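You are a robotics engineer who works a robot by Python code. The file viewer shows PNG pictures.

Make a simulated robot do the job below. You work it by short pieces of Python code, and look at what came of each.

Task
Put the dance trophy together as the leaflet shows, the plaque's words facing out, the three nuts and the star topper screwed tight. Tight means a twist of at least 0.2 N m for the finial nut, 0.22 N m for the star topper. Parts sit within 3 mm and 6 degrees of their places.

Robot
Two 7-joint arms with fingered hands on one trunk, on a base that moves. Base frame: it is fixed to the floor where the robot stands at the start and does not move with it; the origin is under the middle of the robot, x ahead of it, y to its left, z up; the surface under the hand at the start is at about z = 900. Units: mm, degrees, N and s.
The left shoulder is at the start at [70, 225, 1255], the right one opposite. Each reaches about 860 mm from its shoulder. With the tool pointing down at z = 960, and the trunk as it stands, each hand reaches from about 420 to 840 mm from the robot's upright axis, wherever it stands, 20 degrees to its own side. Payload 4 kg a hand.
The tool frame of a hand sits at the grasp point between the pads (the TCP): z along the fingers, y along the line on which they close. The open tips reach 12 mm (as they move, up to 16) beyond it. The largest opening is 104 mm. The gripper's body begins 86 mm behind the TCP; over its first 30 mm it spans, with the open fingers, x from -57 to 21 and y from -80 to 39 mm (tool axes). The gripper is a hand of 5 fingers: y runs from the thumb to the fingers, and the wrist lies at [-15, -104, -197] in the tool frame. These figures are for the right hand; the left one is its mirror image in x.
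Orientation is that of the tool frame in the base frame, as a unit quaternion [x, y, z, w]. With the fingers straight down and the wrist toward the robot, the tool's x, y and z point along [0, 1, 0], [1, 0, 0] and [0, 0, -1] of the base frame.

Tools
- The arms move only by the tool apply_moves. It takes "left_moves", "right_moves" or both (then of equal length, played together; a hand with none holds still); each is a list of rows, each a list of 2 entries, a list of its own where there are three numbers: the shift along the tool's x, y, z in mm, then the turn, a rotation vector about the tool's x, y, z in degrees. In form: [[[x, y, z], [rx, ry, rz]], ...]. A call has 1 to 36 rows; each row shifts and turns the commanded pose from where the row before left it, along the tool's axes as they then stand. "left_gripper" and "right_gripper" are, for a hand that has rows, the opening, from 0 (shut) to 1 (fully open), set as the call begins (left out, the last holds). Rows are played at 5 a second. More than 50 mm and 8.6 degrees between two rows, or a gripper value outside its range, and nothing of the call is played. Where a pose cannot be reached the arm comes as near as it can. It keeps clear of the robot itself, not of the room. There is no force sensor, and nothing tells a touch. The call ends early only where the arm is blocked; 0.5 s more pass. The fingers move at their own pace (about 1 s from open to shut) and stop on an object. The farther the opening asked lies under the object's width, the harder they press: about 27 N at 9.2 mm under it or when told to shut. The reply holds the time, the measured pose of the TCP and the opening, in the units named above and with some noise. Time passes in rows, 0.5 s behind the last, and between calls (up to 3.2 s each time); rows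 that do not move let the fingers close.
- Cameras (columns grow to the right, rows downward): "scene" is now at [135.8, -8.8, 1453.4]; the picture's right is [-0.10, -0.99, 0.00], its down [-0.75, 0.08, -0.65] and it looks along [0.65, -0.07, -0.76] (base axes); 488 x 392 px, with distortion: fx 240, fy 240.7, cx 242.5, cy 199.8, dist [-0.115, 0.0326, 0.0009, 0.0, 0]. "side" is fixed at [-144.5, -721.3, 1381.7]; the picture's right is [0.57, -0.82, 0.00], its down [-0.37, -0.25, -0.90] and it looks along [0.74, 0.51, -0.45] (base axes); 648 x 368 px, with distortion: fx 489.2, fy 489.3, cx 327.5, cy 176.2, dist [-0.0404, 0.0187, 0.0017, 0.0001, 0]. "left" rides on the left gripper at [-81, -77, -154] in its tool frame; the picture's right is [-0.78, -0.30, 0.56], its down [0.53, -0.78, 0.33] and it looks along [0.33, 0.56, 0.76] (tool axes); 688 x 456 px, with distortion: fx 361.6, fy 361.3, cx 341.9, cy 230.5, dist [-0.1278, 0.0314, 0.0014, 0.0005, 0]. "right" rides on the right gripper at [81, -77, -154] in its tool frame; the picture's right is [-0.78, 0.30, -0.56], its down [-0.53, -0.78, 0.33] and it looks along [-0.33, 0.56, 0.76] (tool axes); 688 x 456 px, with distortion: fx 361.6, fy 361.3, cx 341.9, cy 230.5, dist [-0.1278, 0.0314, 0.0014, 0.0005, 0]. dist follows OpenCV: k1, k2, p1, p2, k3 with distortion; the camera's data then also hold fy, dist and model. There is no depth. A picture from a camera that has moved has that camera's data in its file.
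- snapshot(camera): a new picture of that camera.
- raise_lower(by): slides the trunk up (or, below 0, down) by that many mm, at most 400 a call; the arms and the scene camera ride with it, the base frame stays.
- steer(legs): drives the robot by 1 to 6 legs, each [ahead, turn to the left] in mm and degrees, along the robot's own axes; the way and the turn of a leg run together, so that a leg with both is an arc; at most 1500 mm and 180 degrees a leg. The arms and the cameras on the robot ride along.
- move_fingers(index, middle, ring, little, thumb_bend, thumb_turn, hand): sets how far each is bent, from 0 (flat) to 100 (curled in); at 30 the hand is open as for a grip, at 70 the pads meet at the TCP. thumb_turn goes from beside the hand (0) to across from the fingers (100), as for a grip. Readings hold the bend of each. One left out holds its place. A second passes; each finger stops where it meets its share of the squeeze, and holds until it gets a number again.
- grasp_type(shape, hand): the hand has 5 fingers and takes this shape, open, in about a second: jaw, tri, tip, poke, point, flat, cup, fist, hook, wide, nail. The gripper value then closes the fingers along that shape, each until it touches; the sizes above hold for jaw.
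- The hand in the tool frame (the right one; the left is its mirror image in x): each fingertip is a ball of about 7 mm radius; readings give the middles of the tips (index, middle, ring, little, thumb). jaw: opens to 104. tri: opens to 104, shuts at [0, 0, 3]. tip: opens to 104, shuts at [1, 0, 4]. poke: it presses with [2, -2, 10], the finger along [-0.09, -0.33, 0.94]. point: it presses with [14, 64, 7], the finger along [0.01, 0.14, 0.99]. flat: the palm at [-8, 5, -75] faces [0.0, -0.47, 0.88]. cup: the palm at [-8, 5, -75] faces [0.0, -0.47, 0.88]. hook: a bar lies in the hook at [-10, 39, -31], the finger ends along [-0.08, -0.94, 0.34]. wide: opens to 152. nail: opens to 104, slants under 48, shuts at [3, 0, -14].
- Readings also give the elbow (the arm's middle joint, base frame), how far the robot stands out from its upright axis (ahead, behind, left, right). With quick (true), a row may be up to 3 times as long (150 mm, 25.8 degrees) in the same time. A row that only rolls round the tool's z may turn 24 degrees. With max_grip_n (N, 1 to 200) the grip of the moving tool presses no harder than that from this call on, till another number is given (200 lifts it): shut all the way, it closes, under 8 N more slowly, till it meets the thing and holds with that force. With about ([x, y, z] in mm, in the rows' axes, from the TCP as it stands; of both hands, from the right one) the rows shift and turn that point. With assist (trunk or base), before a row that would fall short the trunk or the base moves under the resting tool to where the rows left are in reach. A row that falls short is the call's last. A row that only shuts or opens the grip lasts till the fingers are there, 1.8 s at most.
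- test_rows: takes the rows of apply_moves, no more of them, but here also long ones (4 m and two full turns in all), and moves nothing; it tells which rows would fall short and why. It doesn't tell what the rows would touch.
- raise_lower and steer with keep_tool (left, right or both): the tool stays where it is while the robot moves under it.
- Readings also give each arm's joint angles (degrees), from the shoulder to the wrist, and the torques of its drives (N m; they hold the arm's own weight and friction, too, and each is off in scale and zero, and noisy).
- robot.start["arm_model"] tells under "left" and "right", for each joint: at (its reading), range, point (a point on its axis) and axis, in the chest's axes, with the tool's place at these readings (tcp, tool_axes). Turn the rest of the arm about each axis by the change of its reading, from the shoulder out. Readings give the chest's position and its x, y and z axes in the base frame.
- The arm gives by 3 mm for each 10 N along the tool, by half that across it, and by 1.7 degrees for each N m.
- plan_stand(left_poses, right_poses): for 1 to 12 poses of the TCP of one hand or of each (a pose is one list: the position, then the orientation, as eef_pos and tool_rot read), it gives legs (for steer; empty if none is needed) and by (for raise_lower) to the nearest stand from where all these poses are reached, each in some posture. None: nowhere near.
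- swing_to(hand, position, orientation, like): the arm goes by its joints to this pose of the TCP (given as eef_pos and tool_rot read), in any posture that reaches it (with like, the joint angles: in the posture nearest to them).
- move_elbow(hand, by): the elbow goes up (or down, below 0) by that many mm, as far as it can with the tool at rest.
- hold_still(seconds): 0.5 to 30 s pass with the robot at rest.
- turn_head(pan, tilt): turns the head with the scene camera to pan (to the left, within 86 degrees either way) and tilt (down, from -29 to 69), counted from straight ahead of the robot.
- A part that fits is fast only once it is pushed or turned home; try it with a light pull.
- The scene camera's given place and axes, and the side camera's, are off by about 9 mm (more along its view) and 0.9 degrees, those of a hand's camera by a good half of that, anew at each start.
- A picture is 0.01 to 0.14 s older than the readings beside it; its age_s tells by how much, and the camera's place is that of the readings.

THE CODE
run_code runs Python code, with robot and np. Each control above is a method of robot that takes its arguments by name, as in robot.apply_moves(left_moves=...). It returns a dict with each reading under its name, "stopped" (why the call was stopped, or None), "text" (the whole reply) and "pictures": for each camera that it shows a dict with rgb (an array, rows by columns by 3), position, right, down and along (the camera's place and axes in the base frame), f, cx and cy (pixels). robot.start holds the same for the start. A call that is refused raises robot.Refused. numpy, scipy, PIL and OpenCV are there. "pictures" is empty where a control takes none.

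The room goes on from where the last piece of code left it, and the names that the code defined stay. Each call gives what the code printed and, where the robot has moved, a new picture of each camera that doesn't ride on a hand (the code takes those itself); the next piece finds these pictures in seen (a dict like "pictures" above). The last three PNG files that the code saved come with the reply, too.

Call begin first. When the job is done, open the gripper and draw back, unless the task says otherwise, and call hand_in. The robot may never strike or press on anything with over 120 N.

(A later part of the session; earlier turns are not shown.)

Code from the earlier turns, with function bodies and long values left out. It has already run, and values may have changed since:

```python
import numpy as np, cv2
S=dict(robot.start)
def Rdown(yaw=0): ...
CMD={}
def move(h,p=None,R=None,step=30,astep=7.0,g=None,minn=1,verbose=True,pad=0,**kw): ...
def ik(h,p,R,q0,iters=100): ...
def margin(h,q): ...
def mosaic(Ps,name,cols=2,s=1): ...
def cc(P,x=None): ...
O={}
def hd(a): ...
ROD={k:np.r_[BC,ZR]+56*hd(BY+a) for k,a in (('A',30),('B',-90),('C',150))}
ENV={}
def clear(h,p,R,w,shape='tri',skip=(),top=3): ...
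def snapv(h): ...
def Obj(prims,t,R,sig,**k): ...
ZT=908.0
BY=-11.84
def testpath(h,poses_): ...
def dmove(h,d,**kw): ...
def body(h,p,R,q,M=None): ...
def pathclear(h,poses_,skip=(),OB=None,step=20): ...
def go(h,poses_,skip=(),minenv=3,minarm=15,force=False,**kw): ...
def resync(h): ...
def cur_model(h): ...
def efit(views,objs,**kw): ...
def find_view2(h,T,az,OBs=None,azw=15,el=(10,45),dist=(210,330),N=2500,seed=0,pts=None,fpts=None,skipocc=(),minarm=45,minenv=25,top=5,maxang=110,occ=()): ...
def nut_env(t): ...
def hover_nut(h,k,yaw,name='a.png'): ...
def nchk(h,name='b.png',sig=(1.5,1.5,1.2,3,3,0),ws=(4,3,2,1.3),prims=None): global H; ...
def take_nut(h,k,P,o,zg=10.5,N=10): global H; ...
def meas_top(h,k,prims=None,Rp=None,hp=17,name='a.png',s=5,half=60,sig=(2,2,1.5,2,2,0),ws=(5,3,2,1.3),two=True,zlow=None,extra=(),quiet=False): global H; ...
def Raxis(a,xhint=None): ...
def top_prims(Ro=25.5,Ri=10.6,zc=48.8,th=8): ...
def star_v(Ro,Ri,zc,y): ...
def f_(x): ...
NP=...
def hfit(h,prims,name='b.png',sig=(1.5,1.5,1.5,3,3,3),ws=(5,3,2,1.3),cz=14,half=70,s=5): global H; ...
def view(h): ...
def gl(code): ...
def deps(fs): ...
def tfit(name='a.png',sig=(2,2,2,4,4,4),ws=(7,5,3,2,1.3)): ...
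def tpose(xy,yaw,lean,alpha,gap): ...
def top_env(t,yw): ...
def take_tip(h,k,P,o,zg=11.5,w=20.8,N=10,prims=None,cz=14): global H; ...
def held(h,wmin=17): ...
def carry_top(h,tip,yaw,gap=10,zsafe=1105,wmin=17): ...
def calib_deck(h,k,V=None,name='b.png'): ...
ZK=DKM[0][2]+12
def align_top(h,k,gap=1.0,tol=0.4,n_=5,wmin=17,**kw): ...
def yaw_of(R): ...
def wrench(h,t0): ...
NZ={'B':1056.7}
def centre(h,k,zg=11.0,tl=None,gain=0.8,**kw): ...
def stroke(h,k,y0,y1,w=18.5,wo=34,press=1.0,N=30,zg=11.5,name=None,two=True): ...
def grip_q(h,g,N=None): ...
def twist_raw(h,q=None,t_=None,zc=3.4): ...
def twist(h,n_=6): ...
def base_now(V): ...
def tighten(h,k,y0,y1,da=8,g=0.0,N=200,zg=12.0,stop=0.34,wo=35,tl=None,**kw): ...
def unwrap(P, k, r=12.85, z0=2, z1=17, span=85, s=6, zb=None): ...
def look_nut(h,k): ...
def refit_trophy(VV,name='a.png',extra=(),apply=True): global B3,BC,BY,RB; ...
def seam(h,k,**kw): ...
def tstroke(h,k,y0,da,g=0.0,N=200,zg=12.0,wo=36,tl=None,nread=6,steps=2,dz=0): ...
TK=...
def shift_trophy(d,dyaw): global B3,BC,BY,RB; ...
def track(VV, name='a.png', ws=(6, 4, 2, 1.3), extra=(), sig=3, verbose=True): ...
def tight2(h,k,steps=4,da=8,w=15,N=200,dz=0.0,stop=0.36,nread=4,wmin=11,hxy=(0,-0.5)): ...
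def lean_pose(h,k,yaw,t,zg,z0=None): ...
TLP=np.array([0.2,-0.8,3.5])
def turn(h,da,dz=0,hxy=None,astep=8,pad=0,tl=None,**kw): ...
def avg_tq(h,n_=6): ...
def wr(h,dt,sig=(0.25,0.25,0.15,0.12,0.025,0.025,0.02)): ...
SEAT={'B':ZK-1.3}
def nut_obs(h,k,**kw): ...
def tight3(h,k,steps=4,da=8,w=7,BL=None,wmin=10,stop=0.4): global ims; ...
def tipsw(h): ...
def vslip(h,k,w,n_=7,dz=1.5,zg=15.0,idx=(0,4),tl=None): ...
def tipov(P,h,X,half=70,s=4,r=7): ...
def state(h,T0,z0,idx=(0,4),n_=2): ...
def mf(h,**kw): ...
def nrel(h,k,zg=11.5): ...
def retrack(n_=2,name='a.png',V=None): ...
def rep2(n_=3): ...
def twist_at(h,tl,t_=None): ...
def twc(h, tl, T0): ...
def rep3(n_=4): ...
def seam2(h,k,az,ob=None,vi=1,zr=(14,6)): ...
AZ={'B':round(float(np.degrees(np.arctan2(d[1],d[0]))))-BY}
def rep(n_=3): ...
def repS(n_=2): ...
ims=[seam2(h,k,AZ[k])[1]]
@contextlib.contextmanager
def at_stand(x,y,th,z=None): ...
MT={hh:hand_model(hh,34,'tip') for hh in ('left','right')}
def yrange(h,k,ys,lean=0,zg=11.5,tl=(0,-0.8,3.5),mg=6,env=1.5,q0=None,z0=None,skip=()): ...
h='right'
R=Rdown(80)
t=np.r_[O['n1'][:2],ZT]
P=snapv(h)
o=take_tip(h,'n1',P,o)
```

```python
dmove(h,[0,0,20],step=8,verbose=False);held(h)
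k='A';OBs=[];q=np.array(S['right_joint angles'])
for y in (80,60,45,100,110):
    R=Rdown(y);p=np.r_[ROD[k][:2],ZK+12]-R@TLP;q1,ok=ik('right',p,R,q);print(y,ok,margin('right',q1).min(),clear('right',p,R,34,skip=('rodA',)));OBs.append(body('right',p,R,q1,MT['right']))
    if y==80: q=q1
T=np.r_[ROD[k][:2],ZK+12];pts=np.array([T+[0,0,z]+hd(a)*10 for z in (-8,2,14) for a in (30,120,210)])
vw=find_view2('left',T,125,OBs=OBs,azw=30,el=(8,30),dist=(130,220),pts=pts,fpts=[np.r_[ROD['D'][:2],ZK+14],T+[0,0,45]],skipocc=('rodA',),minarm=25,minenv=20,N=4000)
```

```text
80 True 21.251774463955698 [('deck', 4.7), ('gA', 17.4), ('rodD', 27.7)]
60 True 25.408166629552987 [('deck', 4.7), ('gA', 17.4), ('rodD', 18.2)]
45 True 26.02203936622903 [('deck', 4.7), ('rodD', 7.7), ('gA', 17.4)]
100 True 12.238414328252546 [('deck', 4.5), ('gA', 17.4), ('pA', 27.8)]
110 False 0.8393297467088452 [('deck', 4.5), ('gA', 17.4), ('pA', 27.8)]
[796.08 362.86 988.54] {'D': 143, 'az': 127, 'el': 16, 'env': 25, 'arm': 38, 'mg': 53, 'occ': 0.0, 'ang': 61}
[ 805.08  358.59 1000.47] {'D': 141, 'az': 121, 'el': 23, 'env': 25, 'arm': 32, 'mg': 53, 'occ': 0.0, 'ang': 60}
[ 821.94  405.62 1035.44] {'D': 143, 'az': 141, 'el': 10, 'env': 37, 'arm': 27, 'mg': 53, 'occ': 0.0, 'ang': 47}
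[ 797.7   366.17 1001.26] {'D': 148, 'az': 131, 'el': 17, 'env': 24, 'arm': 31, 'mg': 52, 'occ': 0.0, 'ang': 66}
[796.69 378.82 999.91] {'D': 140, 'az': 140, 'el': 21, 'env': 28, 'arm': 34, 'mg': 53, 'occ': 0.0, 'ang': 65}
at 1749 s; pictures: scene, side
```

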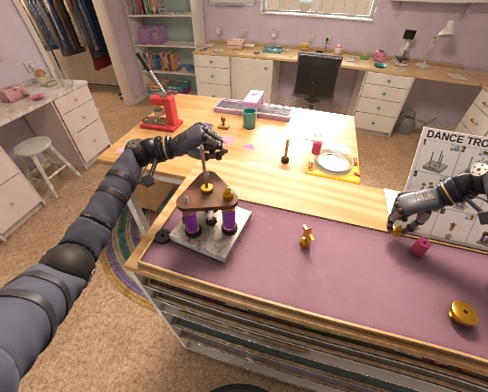

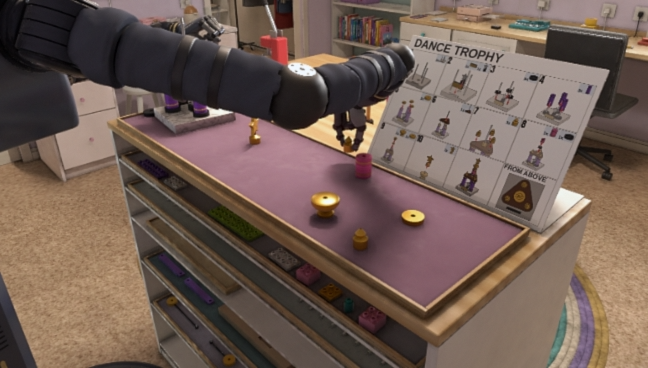

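```python
pv,Rv=vw[2][1],vw[2][2];p0,R0_=CMD['left']
ps=[(p0+[25,25,15],R0_),(pv+[15,10,25],Rv),(pv,Rv)];print(pathclear('left',ps))
go('left',ps,pad=1,minenv=12);VIEWA=(pv,Rv);resync('left')
PL=snapv('left');o=track([PL],name='a.png',sig=1.5)
carry_top(h,ROD['A'],80,gap=10);resync('left');ob=meas_top(h,'A',name='b.png')
```

```text
{'ik': True, 'env': (37.1, 'deck'), 'arm': 330, 'mg': 40, 'q': array([ 39.54,  46.76, -41.48,  90.89,  71.52, -16.31, -16.24])}
path (37.1, 'deck') 330 left at [ 822.   405.8 1036.1] err [0.06 0.18 0.66] [ 0.28  0.1  -0.24] w 96.0 t 1753.8
cams [[-0.1, 0.12, 0.34]]
base t [695.1  319.27 933.45] d [ 0.68 -0.4  -0.15 -0.    0.   -0.43] sd [0.56 0.63 0.08 0.   0.   0.27] inl [(0, 55, 56)]
deck t [ 694.47  319.46 1041.2 ] d [-0.08 -0.38  0.14 -0.   -0.    0.31] sd [0.53 0.53 0.08 0.   0.   0.06] inl [(0, 138, 147)]
trophy at [695.1  319.27] -19.71 deck rel [-0.63  0.2 ]
path (37.4, 'pk') 330 right at [ 696.6 -190.1 1019.7] err [ 0.48 -0.97 -0.3 ] [-0.02 -0.23  0.24] w 22.5 t 1755.5
path (30.9, 'rodD') 43 right at [ 748.5  328.1 1119.3] err [-1.9  -1.   -1.41] [-0.02 -0.05  0.24] w 19.5 t 1762.1
path (18.4, 'rodA') 37 right at [ 750.7  328.8 1092.9] err [ 0.3  -0.3  -0.82] [-0.03 -0.17  0.13] w 19.5 t 1763.5
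off [1.08 0.17 8.98] sd [0.23 0.23 0.11] tilt [-0.86 -2.  ] rod shift [-0.09 -0.09] deck d [ 0.16 -0.08 -0.14] cams [[-0.2, 0.3, 0.0], [-0.5, 0.3, 0.2]]
at 1764 s; pictures: scene, side, a.png, b.png
```

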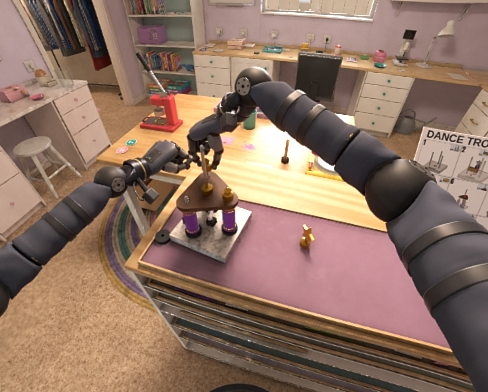

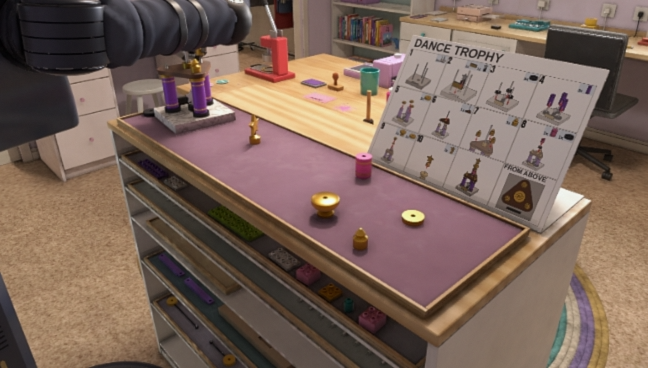

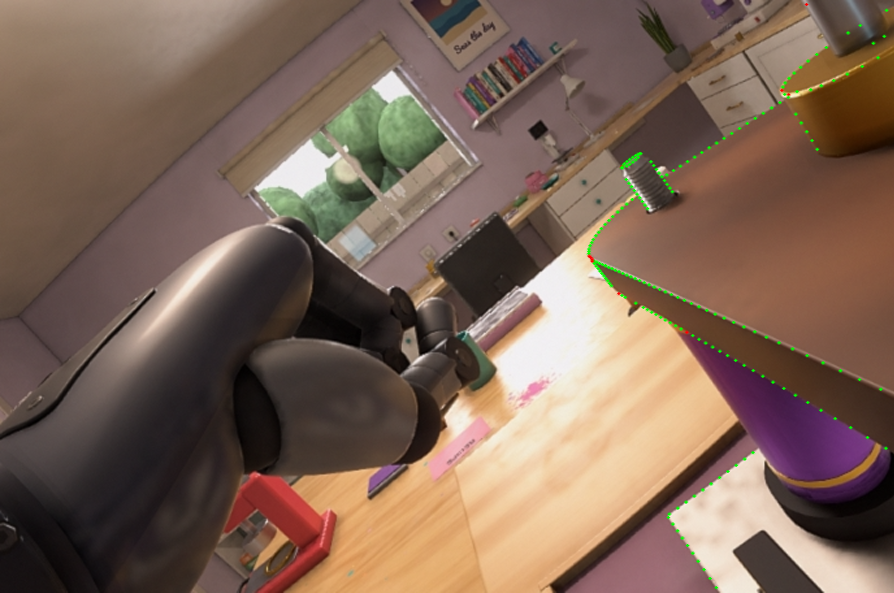

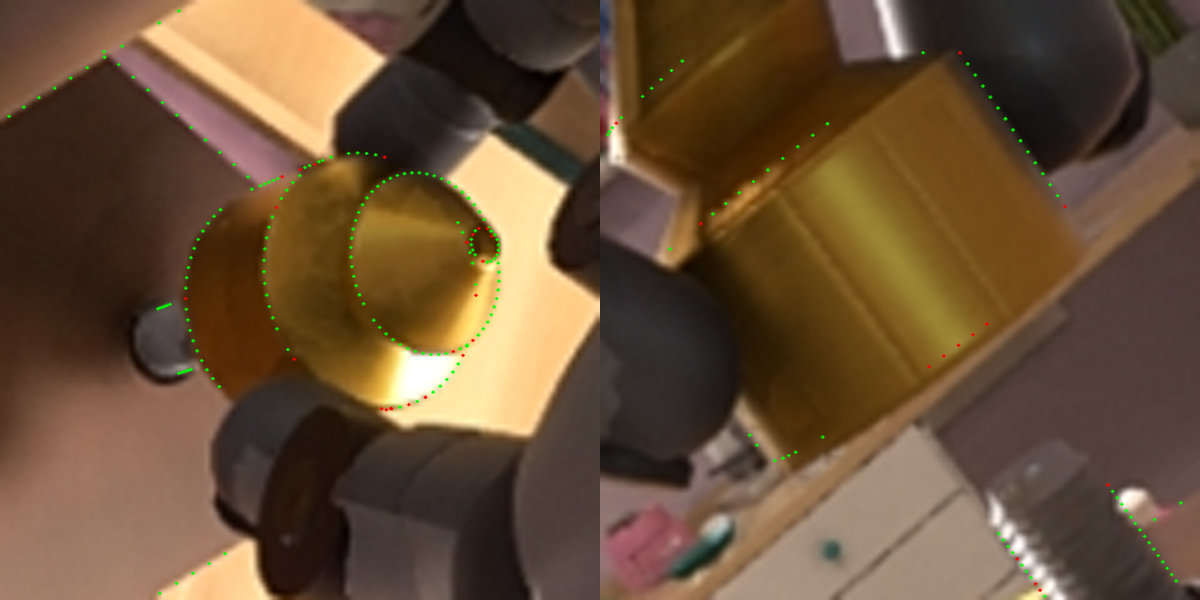

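```python
o=track([snapv('right'),snapv('left')],name='a.png',sig=1.5,ws=(8,6,4,2,1.3))
ob=align_top(h,'A',gap=1.5,name='b.png',ws=(7,5,3,2,1.3))
```

```text
cams [[0.18, 0.04, -0.11], [-0.25, 0.11, 0.36]]
base t [694.98 318.73 933.56] d [-0.12 -0.54 -0.04 -0.   -0.    0.28] sd [0.4  0.4  0.08 0.   0.   0.05] inl [(0, 191, 215), (1, 44, 50)]
deck t [ 694.99  319.07 1041.09] d [ 0.51 -0.39  0.03  0.    0.   -0.16] sd [0.4  0.4  0.08 0.   0.   0.04] inl [(0, 284, 298), (1, 138, 155)]
trophy at [694.98 318.73] -19.43 deck rel [0.   0.34]
off [ 1.19 -0.    7.97] sd [0.23 0.23 0.11] tilt [-0.02 -1.17] rod shift [ 0.31 -0.08] deck d [-0.13  0.02 -0.01] cams [[0.0, 0.1, -0.1], [-0.3, 0.1, 0.3]]
off [-0.03  1.12  1.78] sd [0.25 0.24 0.11] tilt [ 0.11 -0.2 ] rod shift [0.27 0.02] deck d [-0.21  0.16  0.04] cams [[-0.2, -0.6, 0.0], [0.6, -0.3, 1.0]]
off [ 0.36 -0.34  1.35] sd [0.25 0.24 0.11] tilt [-0.22  0.22] rod shift [0.38 0.08] deck d [-0.25  0.2   0.13] cams [[-0.3, -0.9, -0.0], [0.5, -0.3, 1.0]]
off [ 0.3  -0.39  1.35] sd [0.25 0.24 0.11] tilt [-0.14  0.15] rod shift [0.35 0.1 ] deck d [-0.24  0.2   0.13] cams [[-0.3, -1.0, 0.0], [0.5, -0.3, 1.1]]
off [-0.62 -0.19  1.9 ] sd [0.25 0.24 0.11] tilt [ 0.14 -0.19] rod shift [0.25 0.04] deck d [-0.3   0.08  0.1 ] cams [[0.4, -0.2, 0.5], [0.4, -0.4, 1.0]]
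off [-0.12 -0.23  1.68] sd [0.25 0.24 0.11] tilt [ 0.03 -0.03] rod shift [0.27 0.02] deck d [-0.33  0.11  0.1 ] cams [[0.4, -0.2, 0.5], [0.5, -0.4, 1.0]]
at 1766 s; pictures: scene, side, a.png, b.png
```

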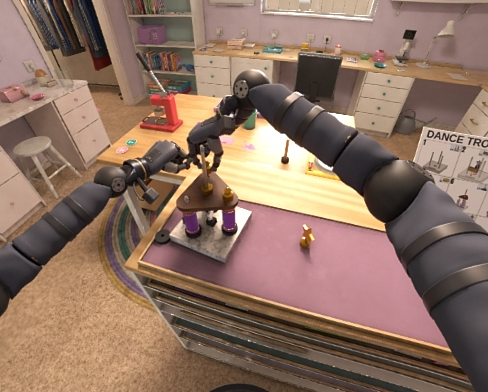

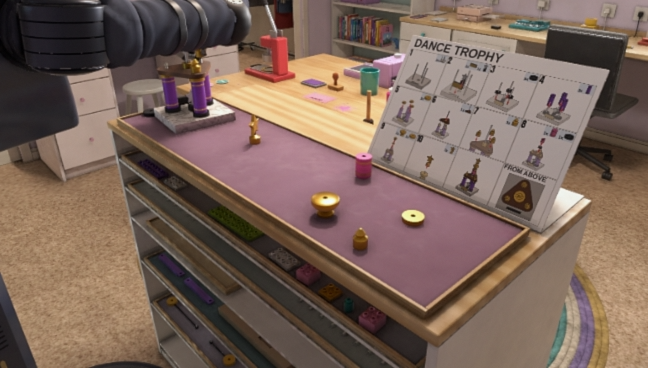

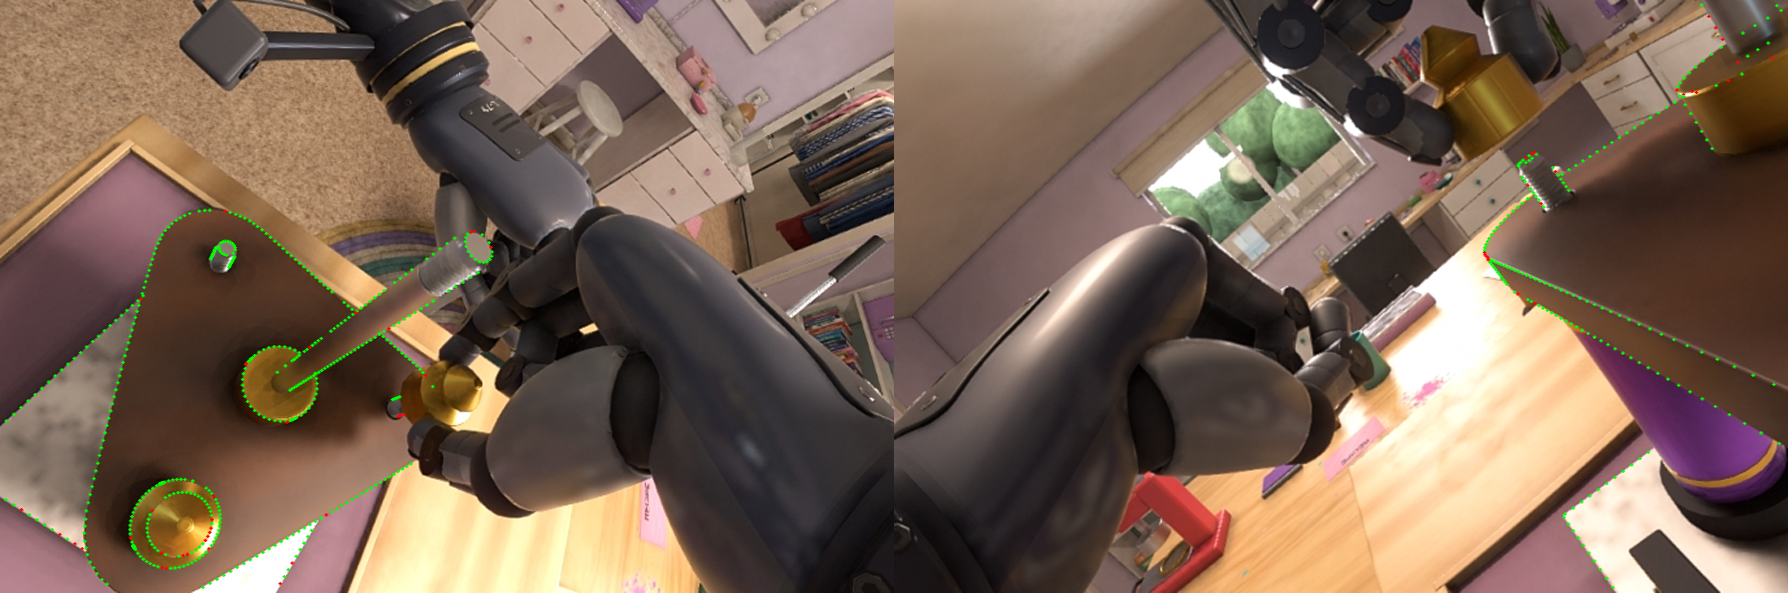

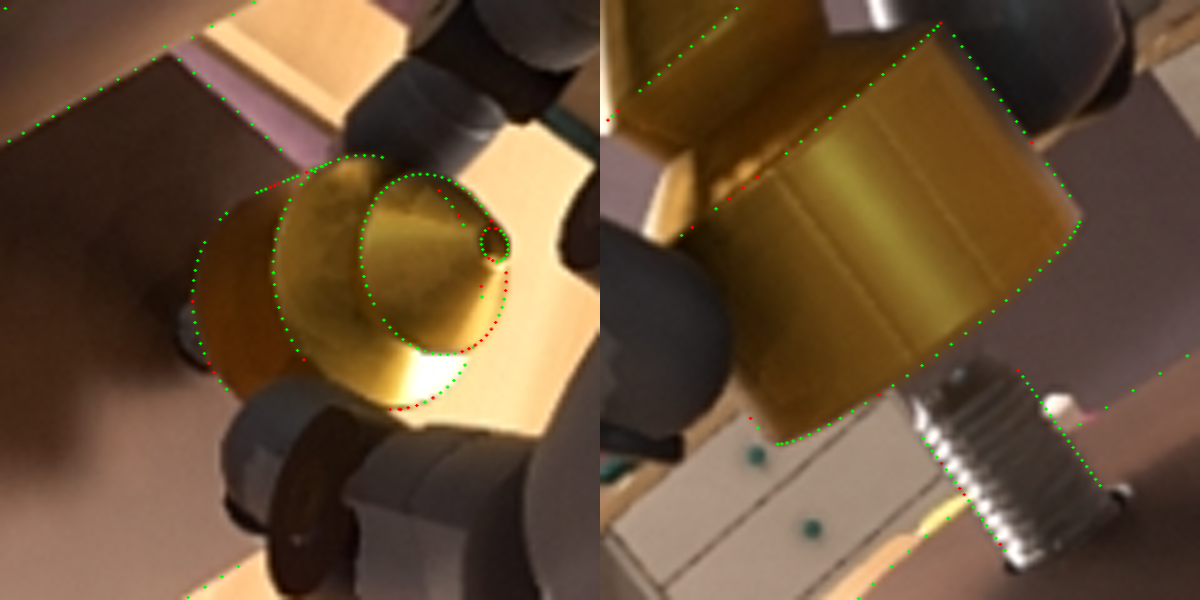

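```python
for dz in (4.5,4.5,4.5):
    dmove(h,[0,0,-dz],step=1.5,pad=1,verbose=False);ob=meas_top(h,'A',name='b.png')
    if np.degrees(np.linalg.norm(ob['R'][:2,2]))>5: break
NZ['A']=ob['t'][2];print(NZ['A']-ZK,S[h+'_gripper_width'])
```

```text
off [-0.72  0.2  -2.82] sd [0.25 0.24 0.11] tilt [-0.16  0.16] rod shift [0.23 0.09] deck d [-0.26  0.14  0.05] cams [[0.1, -0.6, 0.7], [0.6, -0.3, 1.0]]
off [-0.81  0.4  -7.5 ] sd [0.25 0.25 0.11] tilt [0.13 0.22] rod shift [0.18 0.13] deck d [-0.24  0.18  0.06] cams [[0.2, -1.0, -0.3], [0.6, -0.3, 1.0]]
off [ -0.19   0.13 -11.56] sd [0.26 0.27 0.11] tilt [0.29 0.29] rod shift [0. 0.] deck d [-0.13  0.06  0.11] cams [[0.1, 0.1, -0.1], [0.6, -0.4, 1.0]]
3.3798878639890972 19.5
at 1769 s; pictures: scene, side, b.png
```

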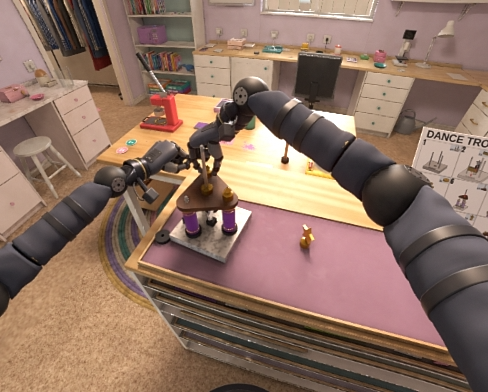

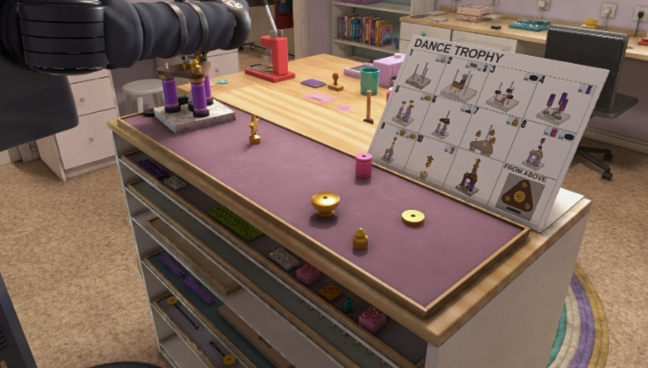

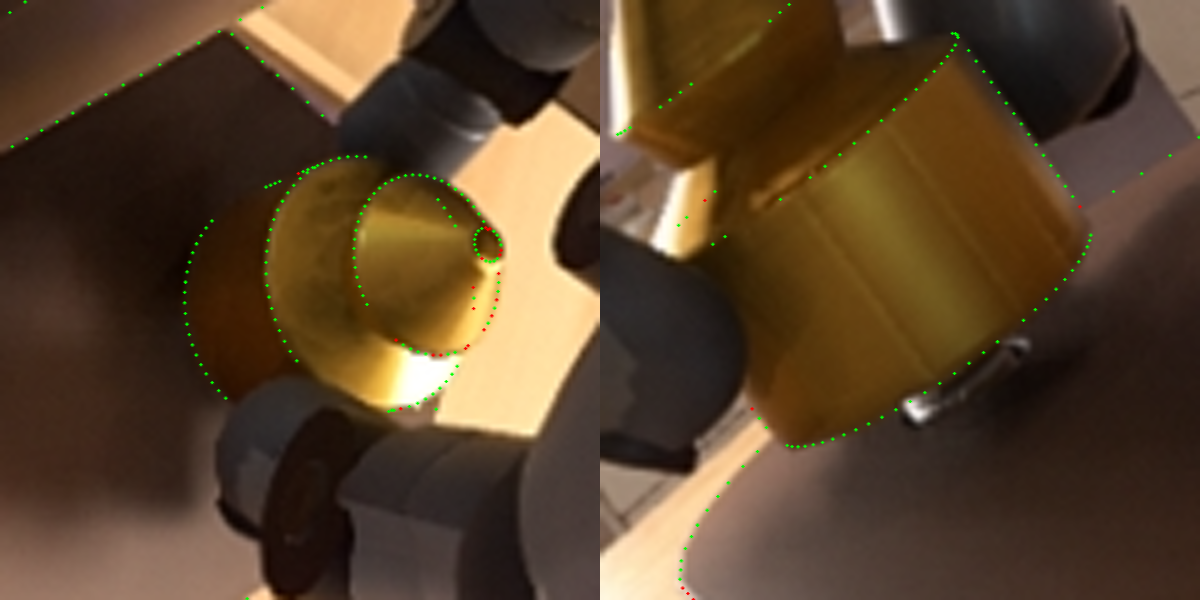

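```python
k='A';turn(h,48-yaw_of(CMD[h][1]),dz=-1.5);ob=nut_obs(h,k);print(NZ[k]-ZK)
p0,R0_=CMD[h];c_=p0+R0_@TLP;print(testpath(h,[(c_-Rdown(y)@TLP,Rdown(y)) for y in (60,75,90,102)]))
grip_q(h,34/104);move(h,c_-Rdown(48)@TLP+[0,0,1],Rdown(48),verbose=False)
for i in range(6): stroke(h,k,100,46,name='b.png' if i==5 else None)
```

```text
3.2908335984270707
every row is in reach
A gap 3.3 e [ 0.7   1.93 -3.15] cams [ 0.  -0.6  0.8] w 21.9 22.3 tq end [-0.22  0.73 -0.06] t 1779.1
A gap 3.32 e [ 0.01 -0.66 -0.16] cams [ 0.6 -0.5  0.6] w 23.4 22.6 tq end [-0.23  0.51 -0.1 ] t 1786.7
A gap 3.26 e [0.73 0.15 0.17] cams [ 0.9 -0.4  1. ] w 21.4 20.5 tq end [-0.31  0.64 -0.04] t 1793.8
A gap 3.06 e [-0.02 -0.15 -0.71] cams [-0.  -0.5  0.5] w 21.8 22.7 tq end [-0.22  0.56 -0.11] t 1800.4
A gap 2.85 e [-0.59 -0.53 -0.08] cams [ 0.1 -0.7 -0.1] w 21.0 21.4 tq end [-0.24  0.44 -0.11] t 1807.7
A gap 2.65 e [ 0.08  0.21 -0.6 ] cams [ 1.  -1.   0.2] w 22.2 22.9 tq end [-0.14  0.88 -0.04] t 1815.2
at 1815 s; pictures: scene, side, b.png
```

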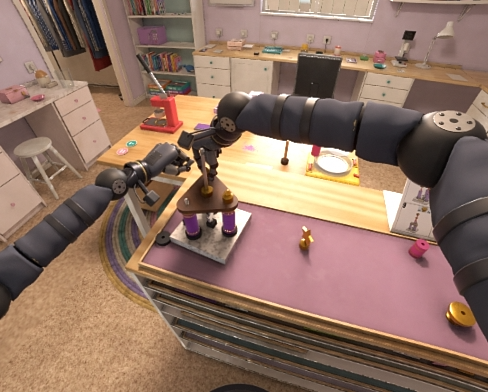

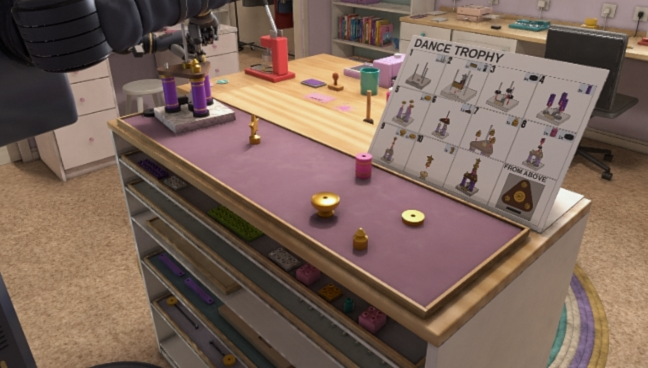

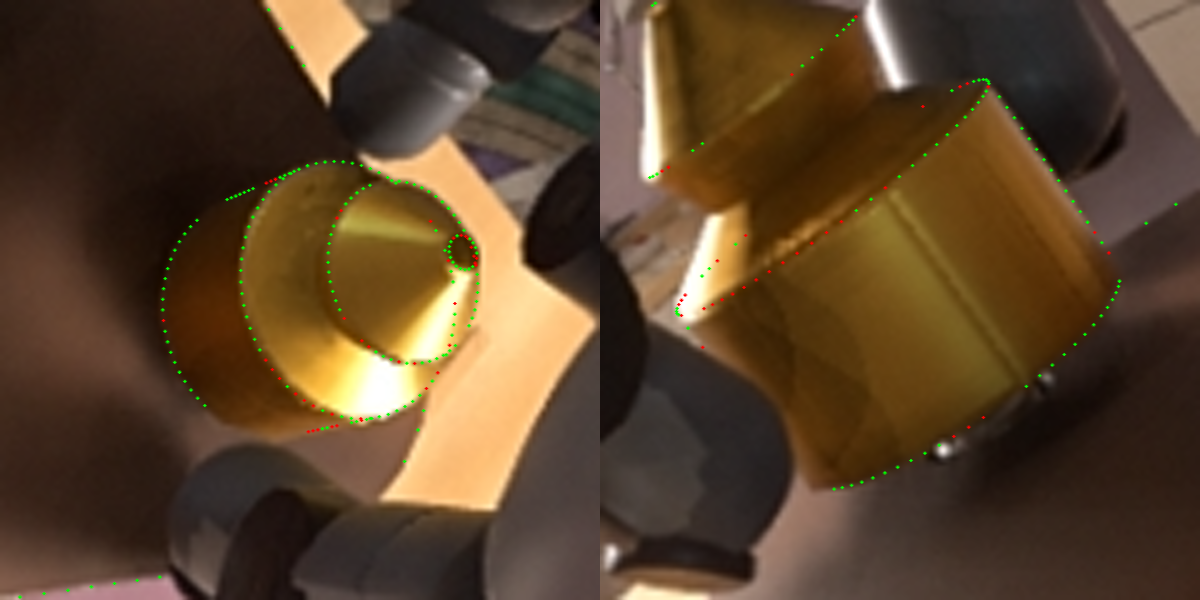

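```python
for i in range(17):
    stroke(h,k,100,46,name='b.png')
    if NZ[k]-ZK<-0.35: break
```

```text
A gap 2.56 e [ 0.35 -0.72  0.01] cams [ 0.3 -0.6 -0.4] w 21.3 22.4 tq end [-0.26  0.69 -0.1 ] t 1823.5
A gap 2.39 e [-0.31  1.39 -1.56] cams [-0.2 -0.3  0.3] w 23.8 21.4 tq end [-0.12  1.07  0.06] t 1831.6
A gap 2.27 e [-0.55 -1.8   0.54] cams [ 0.9 -0.9 -0.1] w 22.4 22.2 tq end [-0.21  0.62 -0.08] t 1839.6
A gap 2.0 e [ 0.02  0.93 -1.07] cams [ 1.  -0.6  0.2] w 20.7 22.0 tq end [-0.44  0.4  -0.11] t 1846.8
A gap 1.86 e [ 0.58  0.93 -0.15] cams [ 0.5 -1.6 -0.5] w 22.1 21.4 tq end [-0.3   1.01  0.06] t 1854.6
A gap 1.78 e [-0.39 -0.16  0.64] cams [ 0.7 -0.3 -0.3] w 19.8 21.5 tq end [-0.14  0.68 -0.06] t 1861.7
A gap 1.56 e [ 0.04 -0.29  0.39] cams [ 0.3 -0.9  0.4] w 21.8 22.6 tq end [-0.16  0.64 -0.01] t 1868.6
A gap 1.41 e [-0.72 -0.11 -0.32] cams [ 0.6 -0.4  0.9] w 21.4 20.7 tq end [-0.12  0.25 -0.1 ] t 1876.0
A gap 1.38 e [ 0.41 -0.17  0.19] cams [ 0.6 -0.9 -0.2] w 22.4 20.8 tq end [-0.02  0.43 -0.07] t 1882.6
A gap 1.17 e [ 0.54 -0.28 -0.38] cams [ 0.1 -0.7  0.5] w 22.4 22.3 tq end [0.09 0.92 0.06] t 1891.4
A gap 0.89 e [-0.4   0.08 -0.06] cams [ 0.7 -0.3 -0.2] w 21.1 22.4 tq end [-0.32  0.51 -0.03] t 1898.2
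A gap 0.77 e [-0.39 -0.28 -0.17] cams [ 0.6 -1.1  0.5] w 22.6 22.1 tq end [-0.12  0.85 -0.03] t 1904.9
A gap 0.73 e [-0.5   0.46 -0.74] cams [-0.5 -1.  -0.3] w 20.6 21.0 tq end [-0.02  0.5  -0.06] t 1911.8
A gap 0.52 e [-0.43 -0.96  0.57] cams [ 0.6  0.2 -0. ] w 20.2 19.0 tq end [-0.1   0.4  -0.02] t 1918.6
A gap 0.29 e [-0.03  1.34 -0.4 ] cams [ 0.1 -1.1  0.6] w 20.9 20.5 tq end [-0.08  0.6  -0.05] t 1925.1
A gap 0.26 e [ 0.07 -1.06 -0.01] cams [ 0.5 -0.7 -0.9] w 21.4 20.6 tq end [-0.09  0.68 -0.07] t 1932.2
A gap 0.05 e [ 0.37  0.83 -0.43] cams [-0.3 -0.5 -0. ] w 21.4 21.7 tq end [-0.37  0.94  0.  ] t 1939.7
at 1940 s; pictures: scene, side, b.png
```

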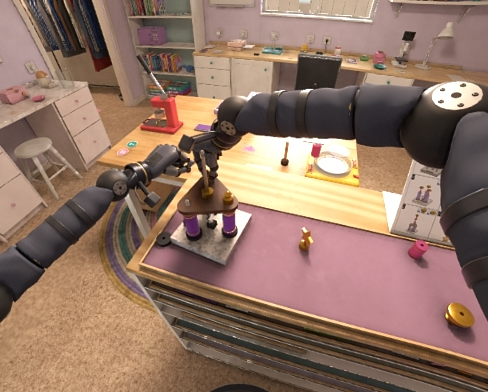

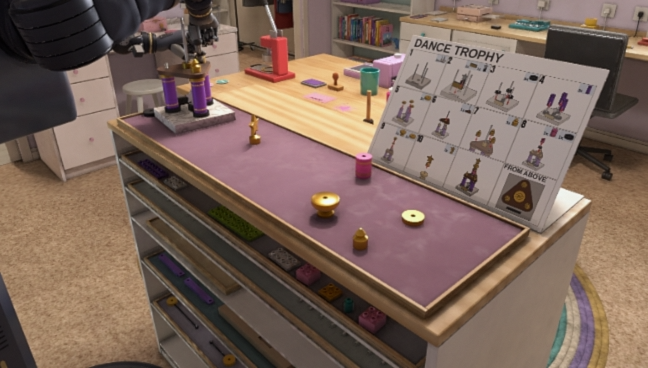

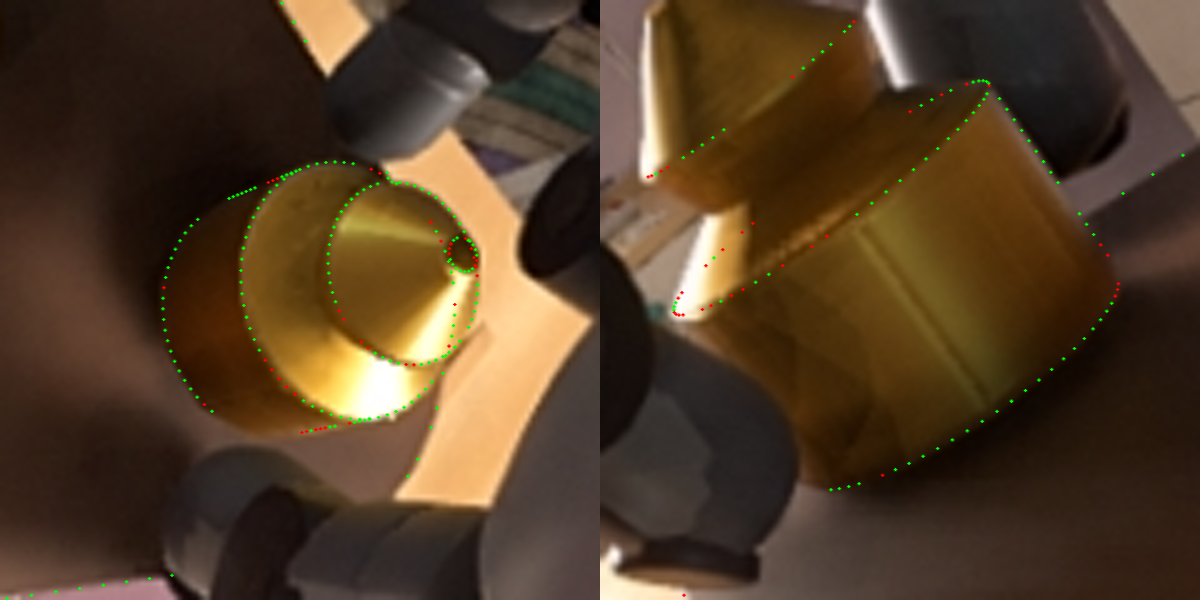

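```python
grip_q(h,34/104);turn(h,100-yaw_of(CMD[h][1]),dz=0.7);BLA={}
for y in range(91,45,-9):
    turn(h,y-yaw_of(CMD[h][1]));BLA[y]=twist(h,5)[0]
print({y:round(v,3) for y,v in BLA.items()})
d=cc(snapv('left'))['position']-ROD['A'];AZ['A']=round(float(np.degrees(np.arctan2(d[1],d[0]))))-BY+10
def lstroke(h,k,ys,w=18.5,n_=3,BL=None,N=200,stop=9,press=0.6,zg=11.5):
    grip_q(h,34/104);turn(h,ys[0]-yaw_of(CMD[h][1]),dz=press*0.7);ob,e_=centre(h,k,zg)
    if np.linalg.norm(e_)>1.2: ob,e_=centre(h,k,zg)
    ims.append(seam2(h,k,AZ[k],ob)[1]);grip_q(h,w/104,N);out=[];yb=sorted(BL)
    for y in ys[1:]:
        turn(h,y-yaw_of(CMD[h][1]),dz=-press/(len(ys)-1));a=np.interp(y,yb,[BL[u] for u in yb])-twist(h,n_)[0];ft=S[h+'_fingertips'];out.append((y,round(float(a),3),round(ft[0][0]-ft[4][0],1)))
        ims.append(seam2(h,k,AZ[k])[1])
        if a>stop or abs(ft[0][0]+ft[4][0])>9: break
    print(k,'gap',round(NZ[k]-ZK,2),out);return out
for i in range(4): stroke(h,k,100,46)
ims=[]
for i in range(2): lstroke(h,k,(100,82,64,46),BL=BLA)
mosaic(ims,'b.png',1)
```

```text
{91: 0.144, 82: 0.137, 73: 0.142, 64: 0.127, 55: 0.112, 46: 0.11}
A gap -0.3 e [-0.65 -0.37 -1.14] cams [0.5 0.1 0.4] w 20.5 20.4 tq end [0.02 0.45 0.02] t 1967.1
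A gap -0.39 e [-0.11  0.28  0.09] cams [ 0.6 -0.7  0.1] w 19.5 21.5 tq end [-0.2   0.41 -0.12] t 1974.7
A gap -0.54 e [-0.18 -0.11 -0.63] cams [ 0.8 -0.4 -0.5] w 22.2 20.6 tq end [-0.24  0.11 -0.15] t 1981.1
A gap -0.74 e [-0.1   0.44 -0.91] cams [ 1.4 -0.3 -0.2] w 20.9 21.3 tq end [-0.09  0.8   0.01] t 1988.4
A gap -0.91 [(82, 0.011, -0.5), (64, 0.01, -0.5), (46, 0.055, -1.3)]
A gap -1.1 [(82, 0.023, 0.4), (64, 0.004, -0.6), (46, 0.028, 0.7)]
at 2015 s; pictures: scene, side, b.png
```

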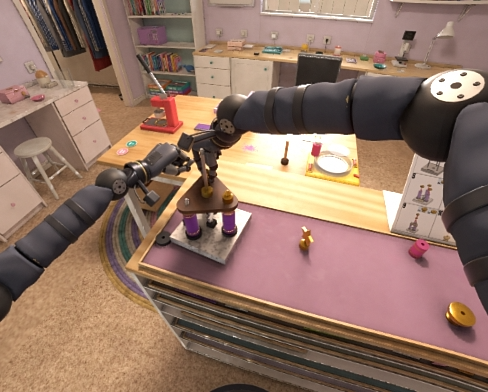

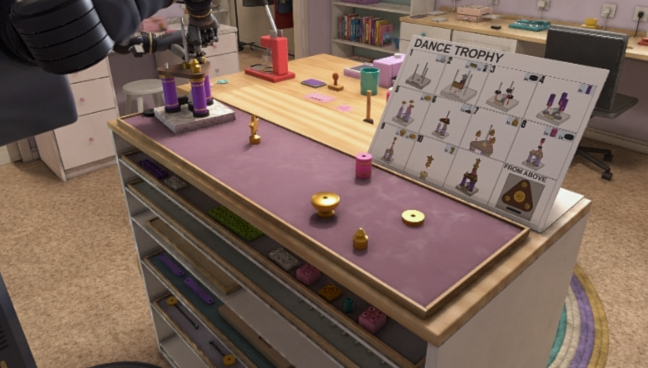

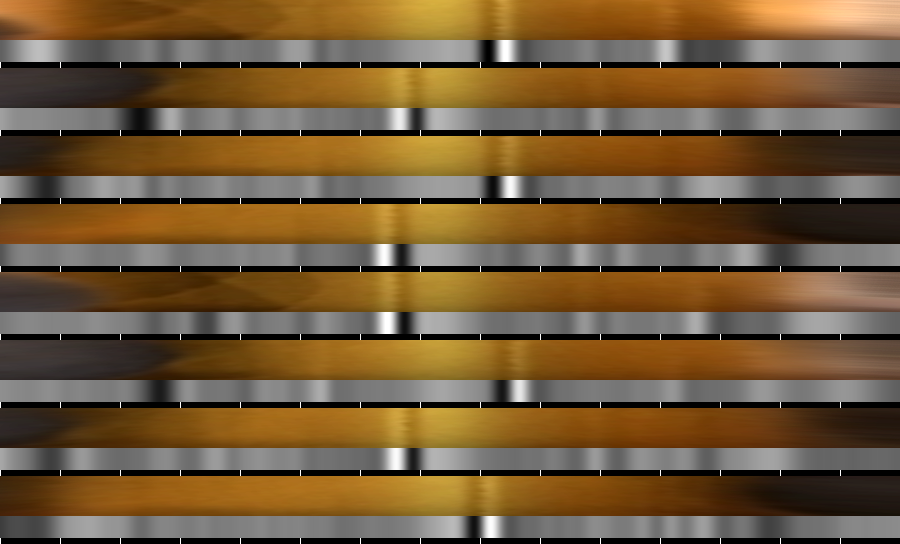

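```python
ims=[]
for i in range(3):
    out=lstroke(h,k,(100,91,82,73,64,55,46),BL=BLA)
    if np.mean([o_[1] for o_ in out[-2:]])>0.07: break
mosaic(ims,'b.png',1)
```

```text
A gap -1.26 [(91, 0.027, 0.7), (82, -0.013, -0.2), (73, -0.007, 0.5), (64, -0.017, 0.5), (55, -0.036, 0.5), (46, -0.051, -0.2)]
A gap -1.02 [(91, 0.035, 0.3), (82, 0.073, -1.5), (73, 0.052, -0.9), (64, 0.072, 0.1), (55, 0.061, -0.3), (46, 0.037, -0.4)]
A gap -1.26 [(91, 0.112, 1.2), (82, 0.13, -1.2), (73, 0.167, -2.2), (64, 0.147, 0.9), (55, 0.152, 0.4), (46, 0.186, -0.8)]
at 2067 s; pictures: scene, side, b.png
```

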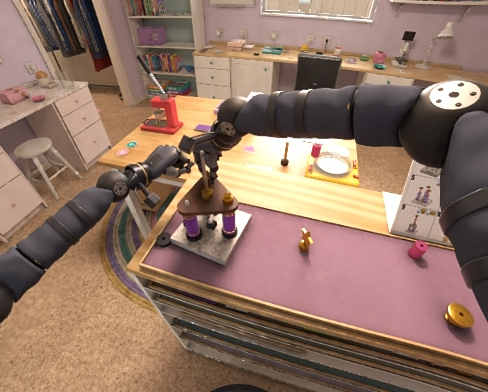

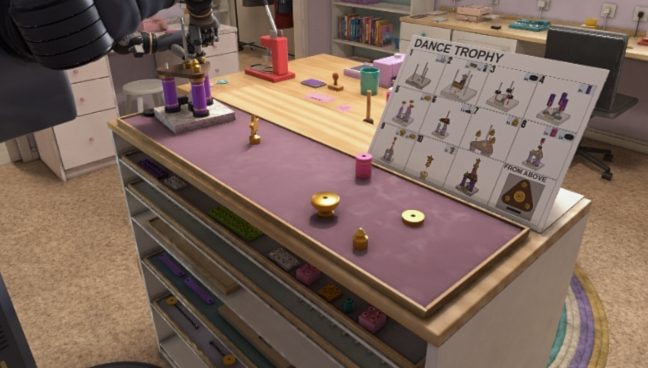

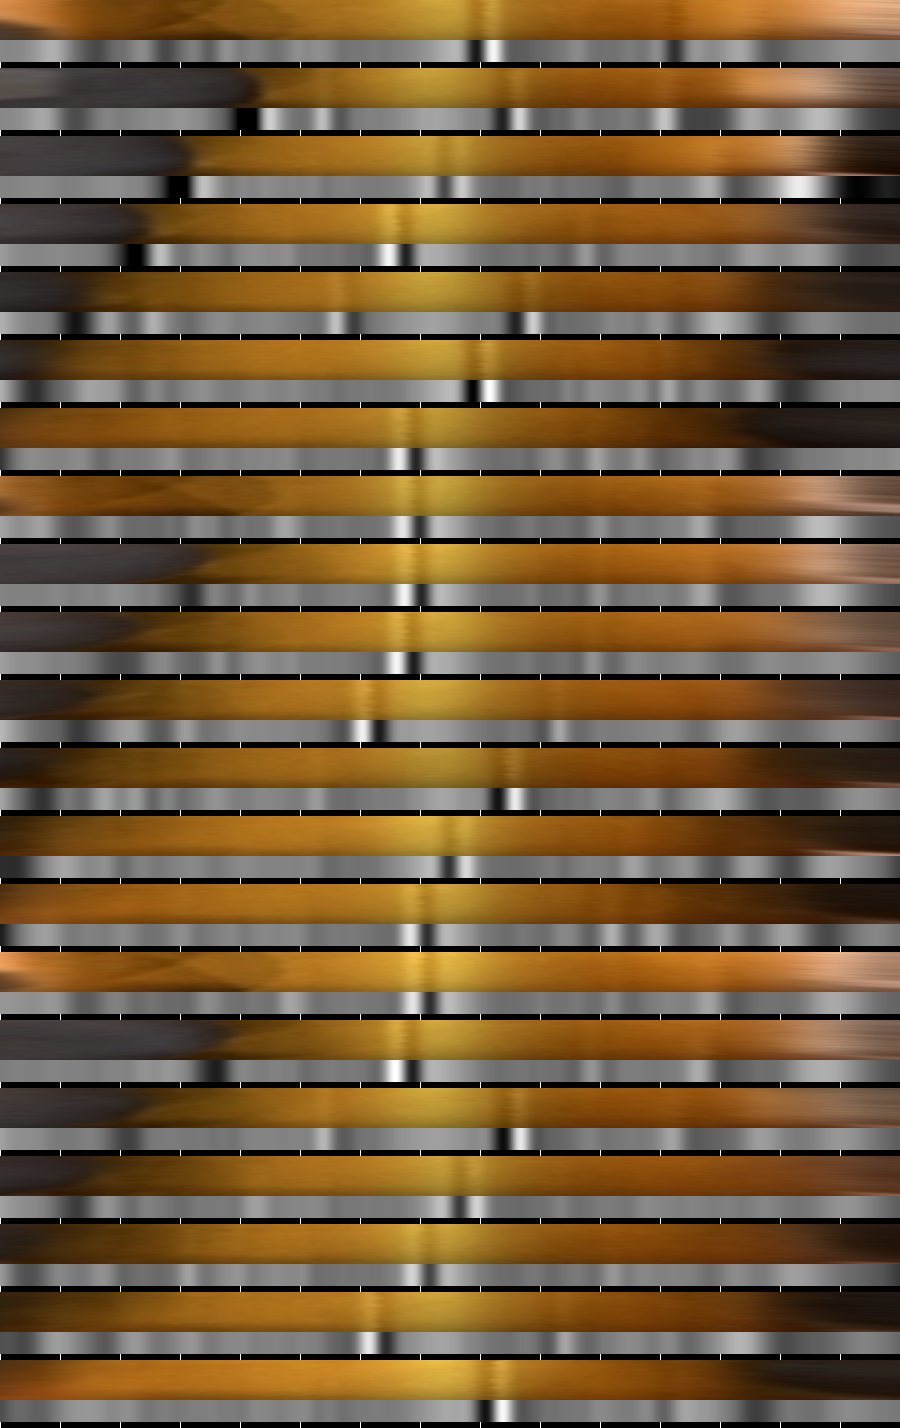

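```python
ims=[]
for i in range(2): out=lstroke(h,k,(100,91,82,73,64,55,46),BL=BLA,n_=4,press=0.2)
mosaic([im[:,250:650] for im in ims],'b.png',2)
```

```text
A gap -1.17 [(91, 0.099, 2.8), (82, 0.109, 0.5), (73, 0.133, 0.8), (64, 0.163, 0.8), (55, 0.057, -0.3), (46, 0.047, -0.5)]
A gap -1.24 [(91, 0.121, 1.8), (82, 0.093, 0.4), (73, 0.161, 1.2), (64, 0.16, 2.5), (55, 0.096, 1.6), (46, 0.036, -0.3)]
at 2108 s; pictures: scene, side, b.png
```

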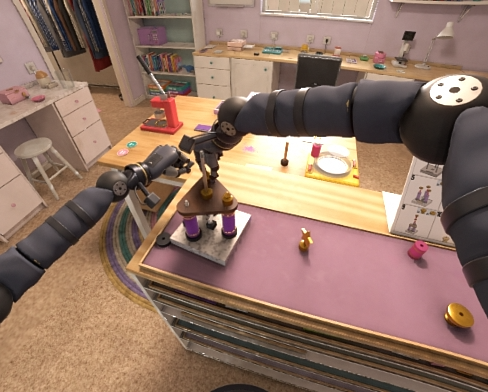

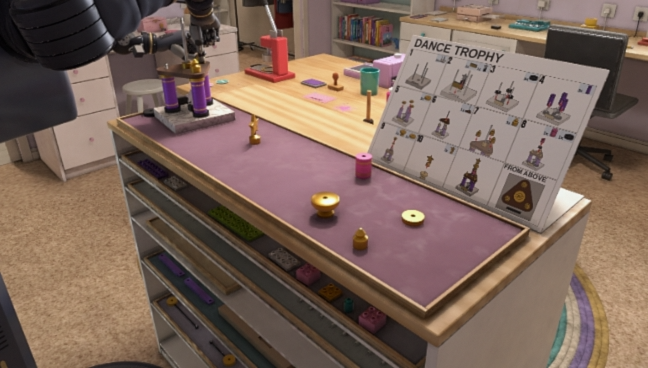

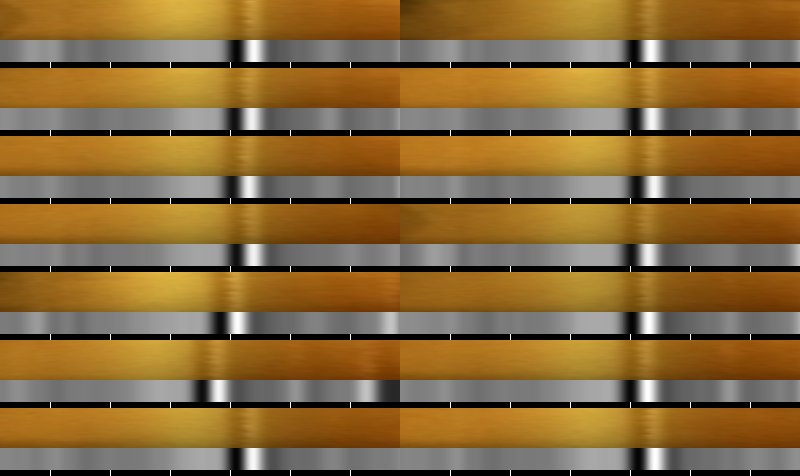

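```python
SEAT['A']=ZK-1.25;ENV['nA']=nut_env(np.r_[ROD['A'][:2],ZK-1.3]);print(TK)
ims=[]
for w in (15,12): out=lstroke(h,k,(100,92,84,76,68,60,52),w=w,BL=BLA,n_=3,press=0.0)
grip_q(h,34/104);ims.append(seam2(h,k,AZ[k])[1])
mosaic([im[:,200:700] for im in ims],'b.png',1)
```

```text
['rodA', 'rodB', 'rodC', 'rodD', 'base', 'plq', 'ss', 'kA', 'kB', 'kC', 'pA', 'pB', 'pC', 'gA', 'gB', 'gC', 'deck', 'nA', 'nB', 'nC', 'kD', 'pD', 'gD', 'cupD', 'topD']
A gap -1.23 [(92, 0.119, 0.4), (84, 0.216, 0.6), (76, 0.166, 0.6), (68, 0.209, 0.2), (60, 0.229, 0.2), (52, 0.222, -1.9)]
A gap -1.38 [(92, 0.143, 4.4), (84, 0.138, 4.0)]
at 2134 s; pictures: scene, side, b.png
```

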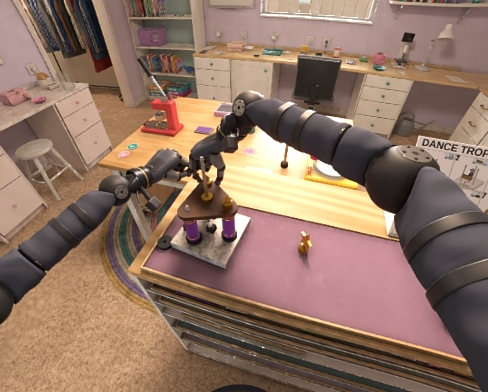

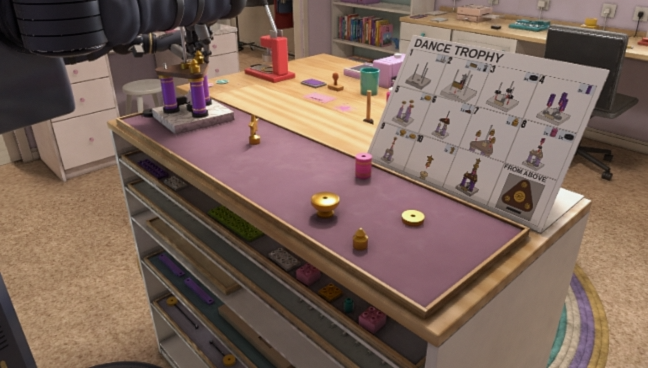

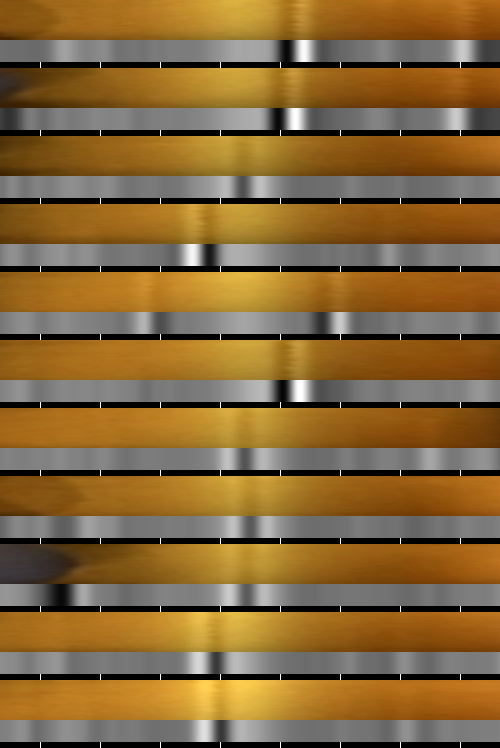

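```python
ims=[];o=track([snapv('right'),snapv('left')],name=None,sig=1.5,ws=(8,6,4,2,1.3),verbose=False)
for w in (15,14): out=lstroke(h,k,(100,92,84,76,68,60,52),w=w,BL=BLA,n_=3,press=0.0)
grip_q(h,34/104);ims.append(seam2(h,k,AZ[k])[1])
mosaic([im[:,200:700] for im in ims],'b.png',1)
```

```text
trophy at [691.75 321.12] -18.17 deck rel [ 5.41 -1.25]
A gap -1.33 [(92, 0.12, 2.0), (84, 0.301, 2.7), (76, -0.006, -7.7)]
A gap -1.2 [(92, -0.005, -3.7), (84, 0.003, -0.8), (76, 0.004, 0.6), (68, 0.005, -1.4), (60, -0.028, -0.7), (52, -0.01, 0.3)]
at 2159 s; pictures: scene, side, b.png
```

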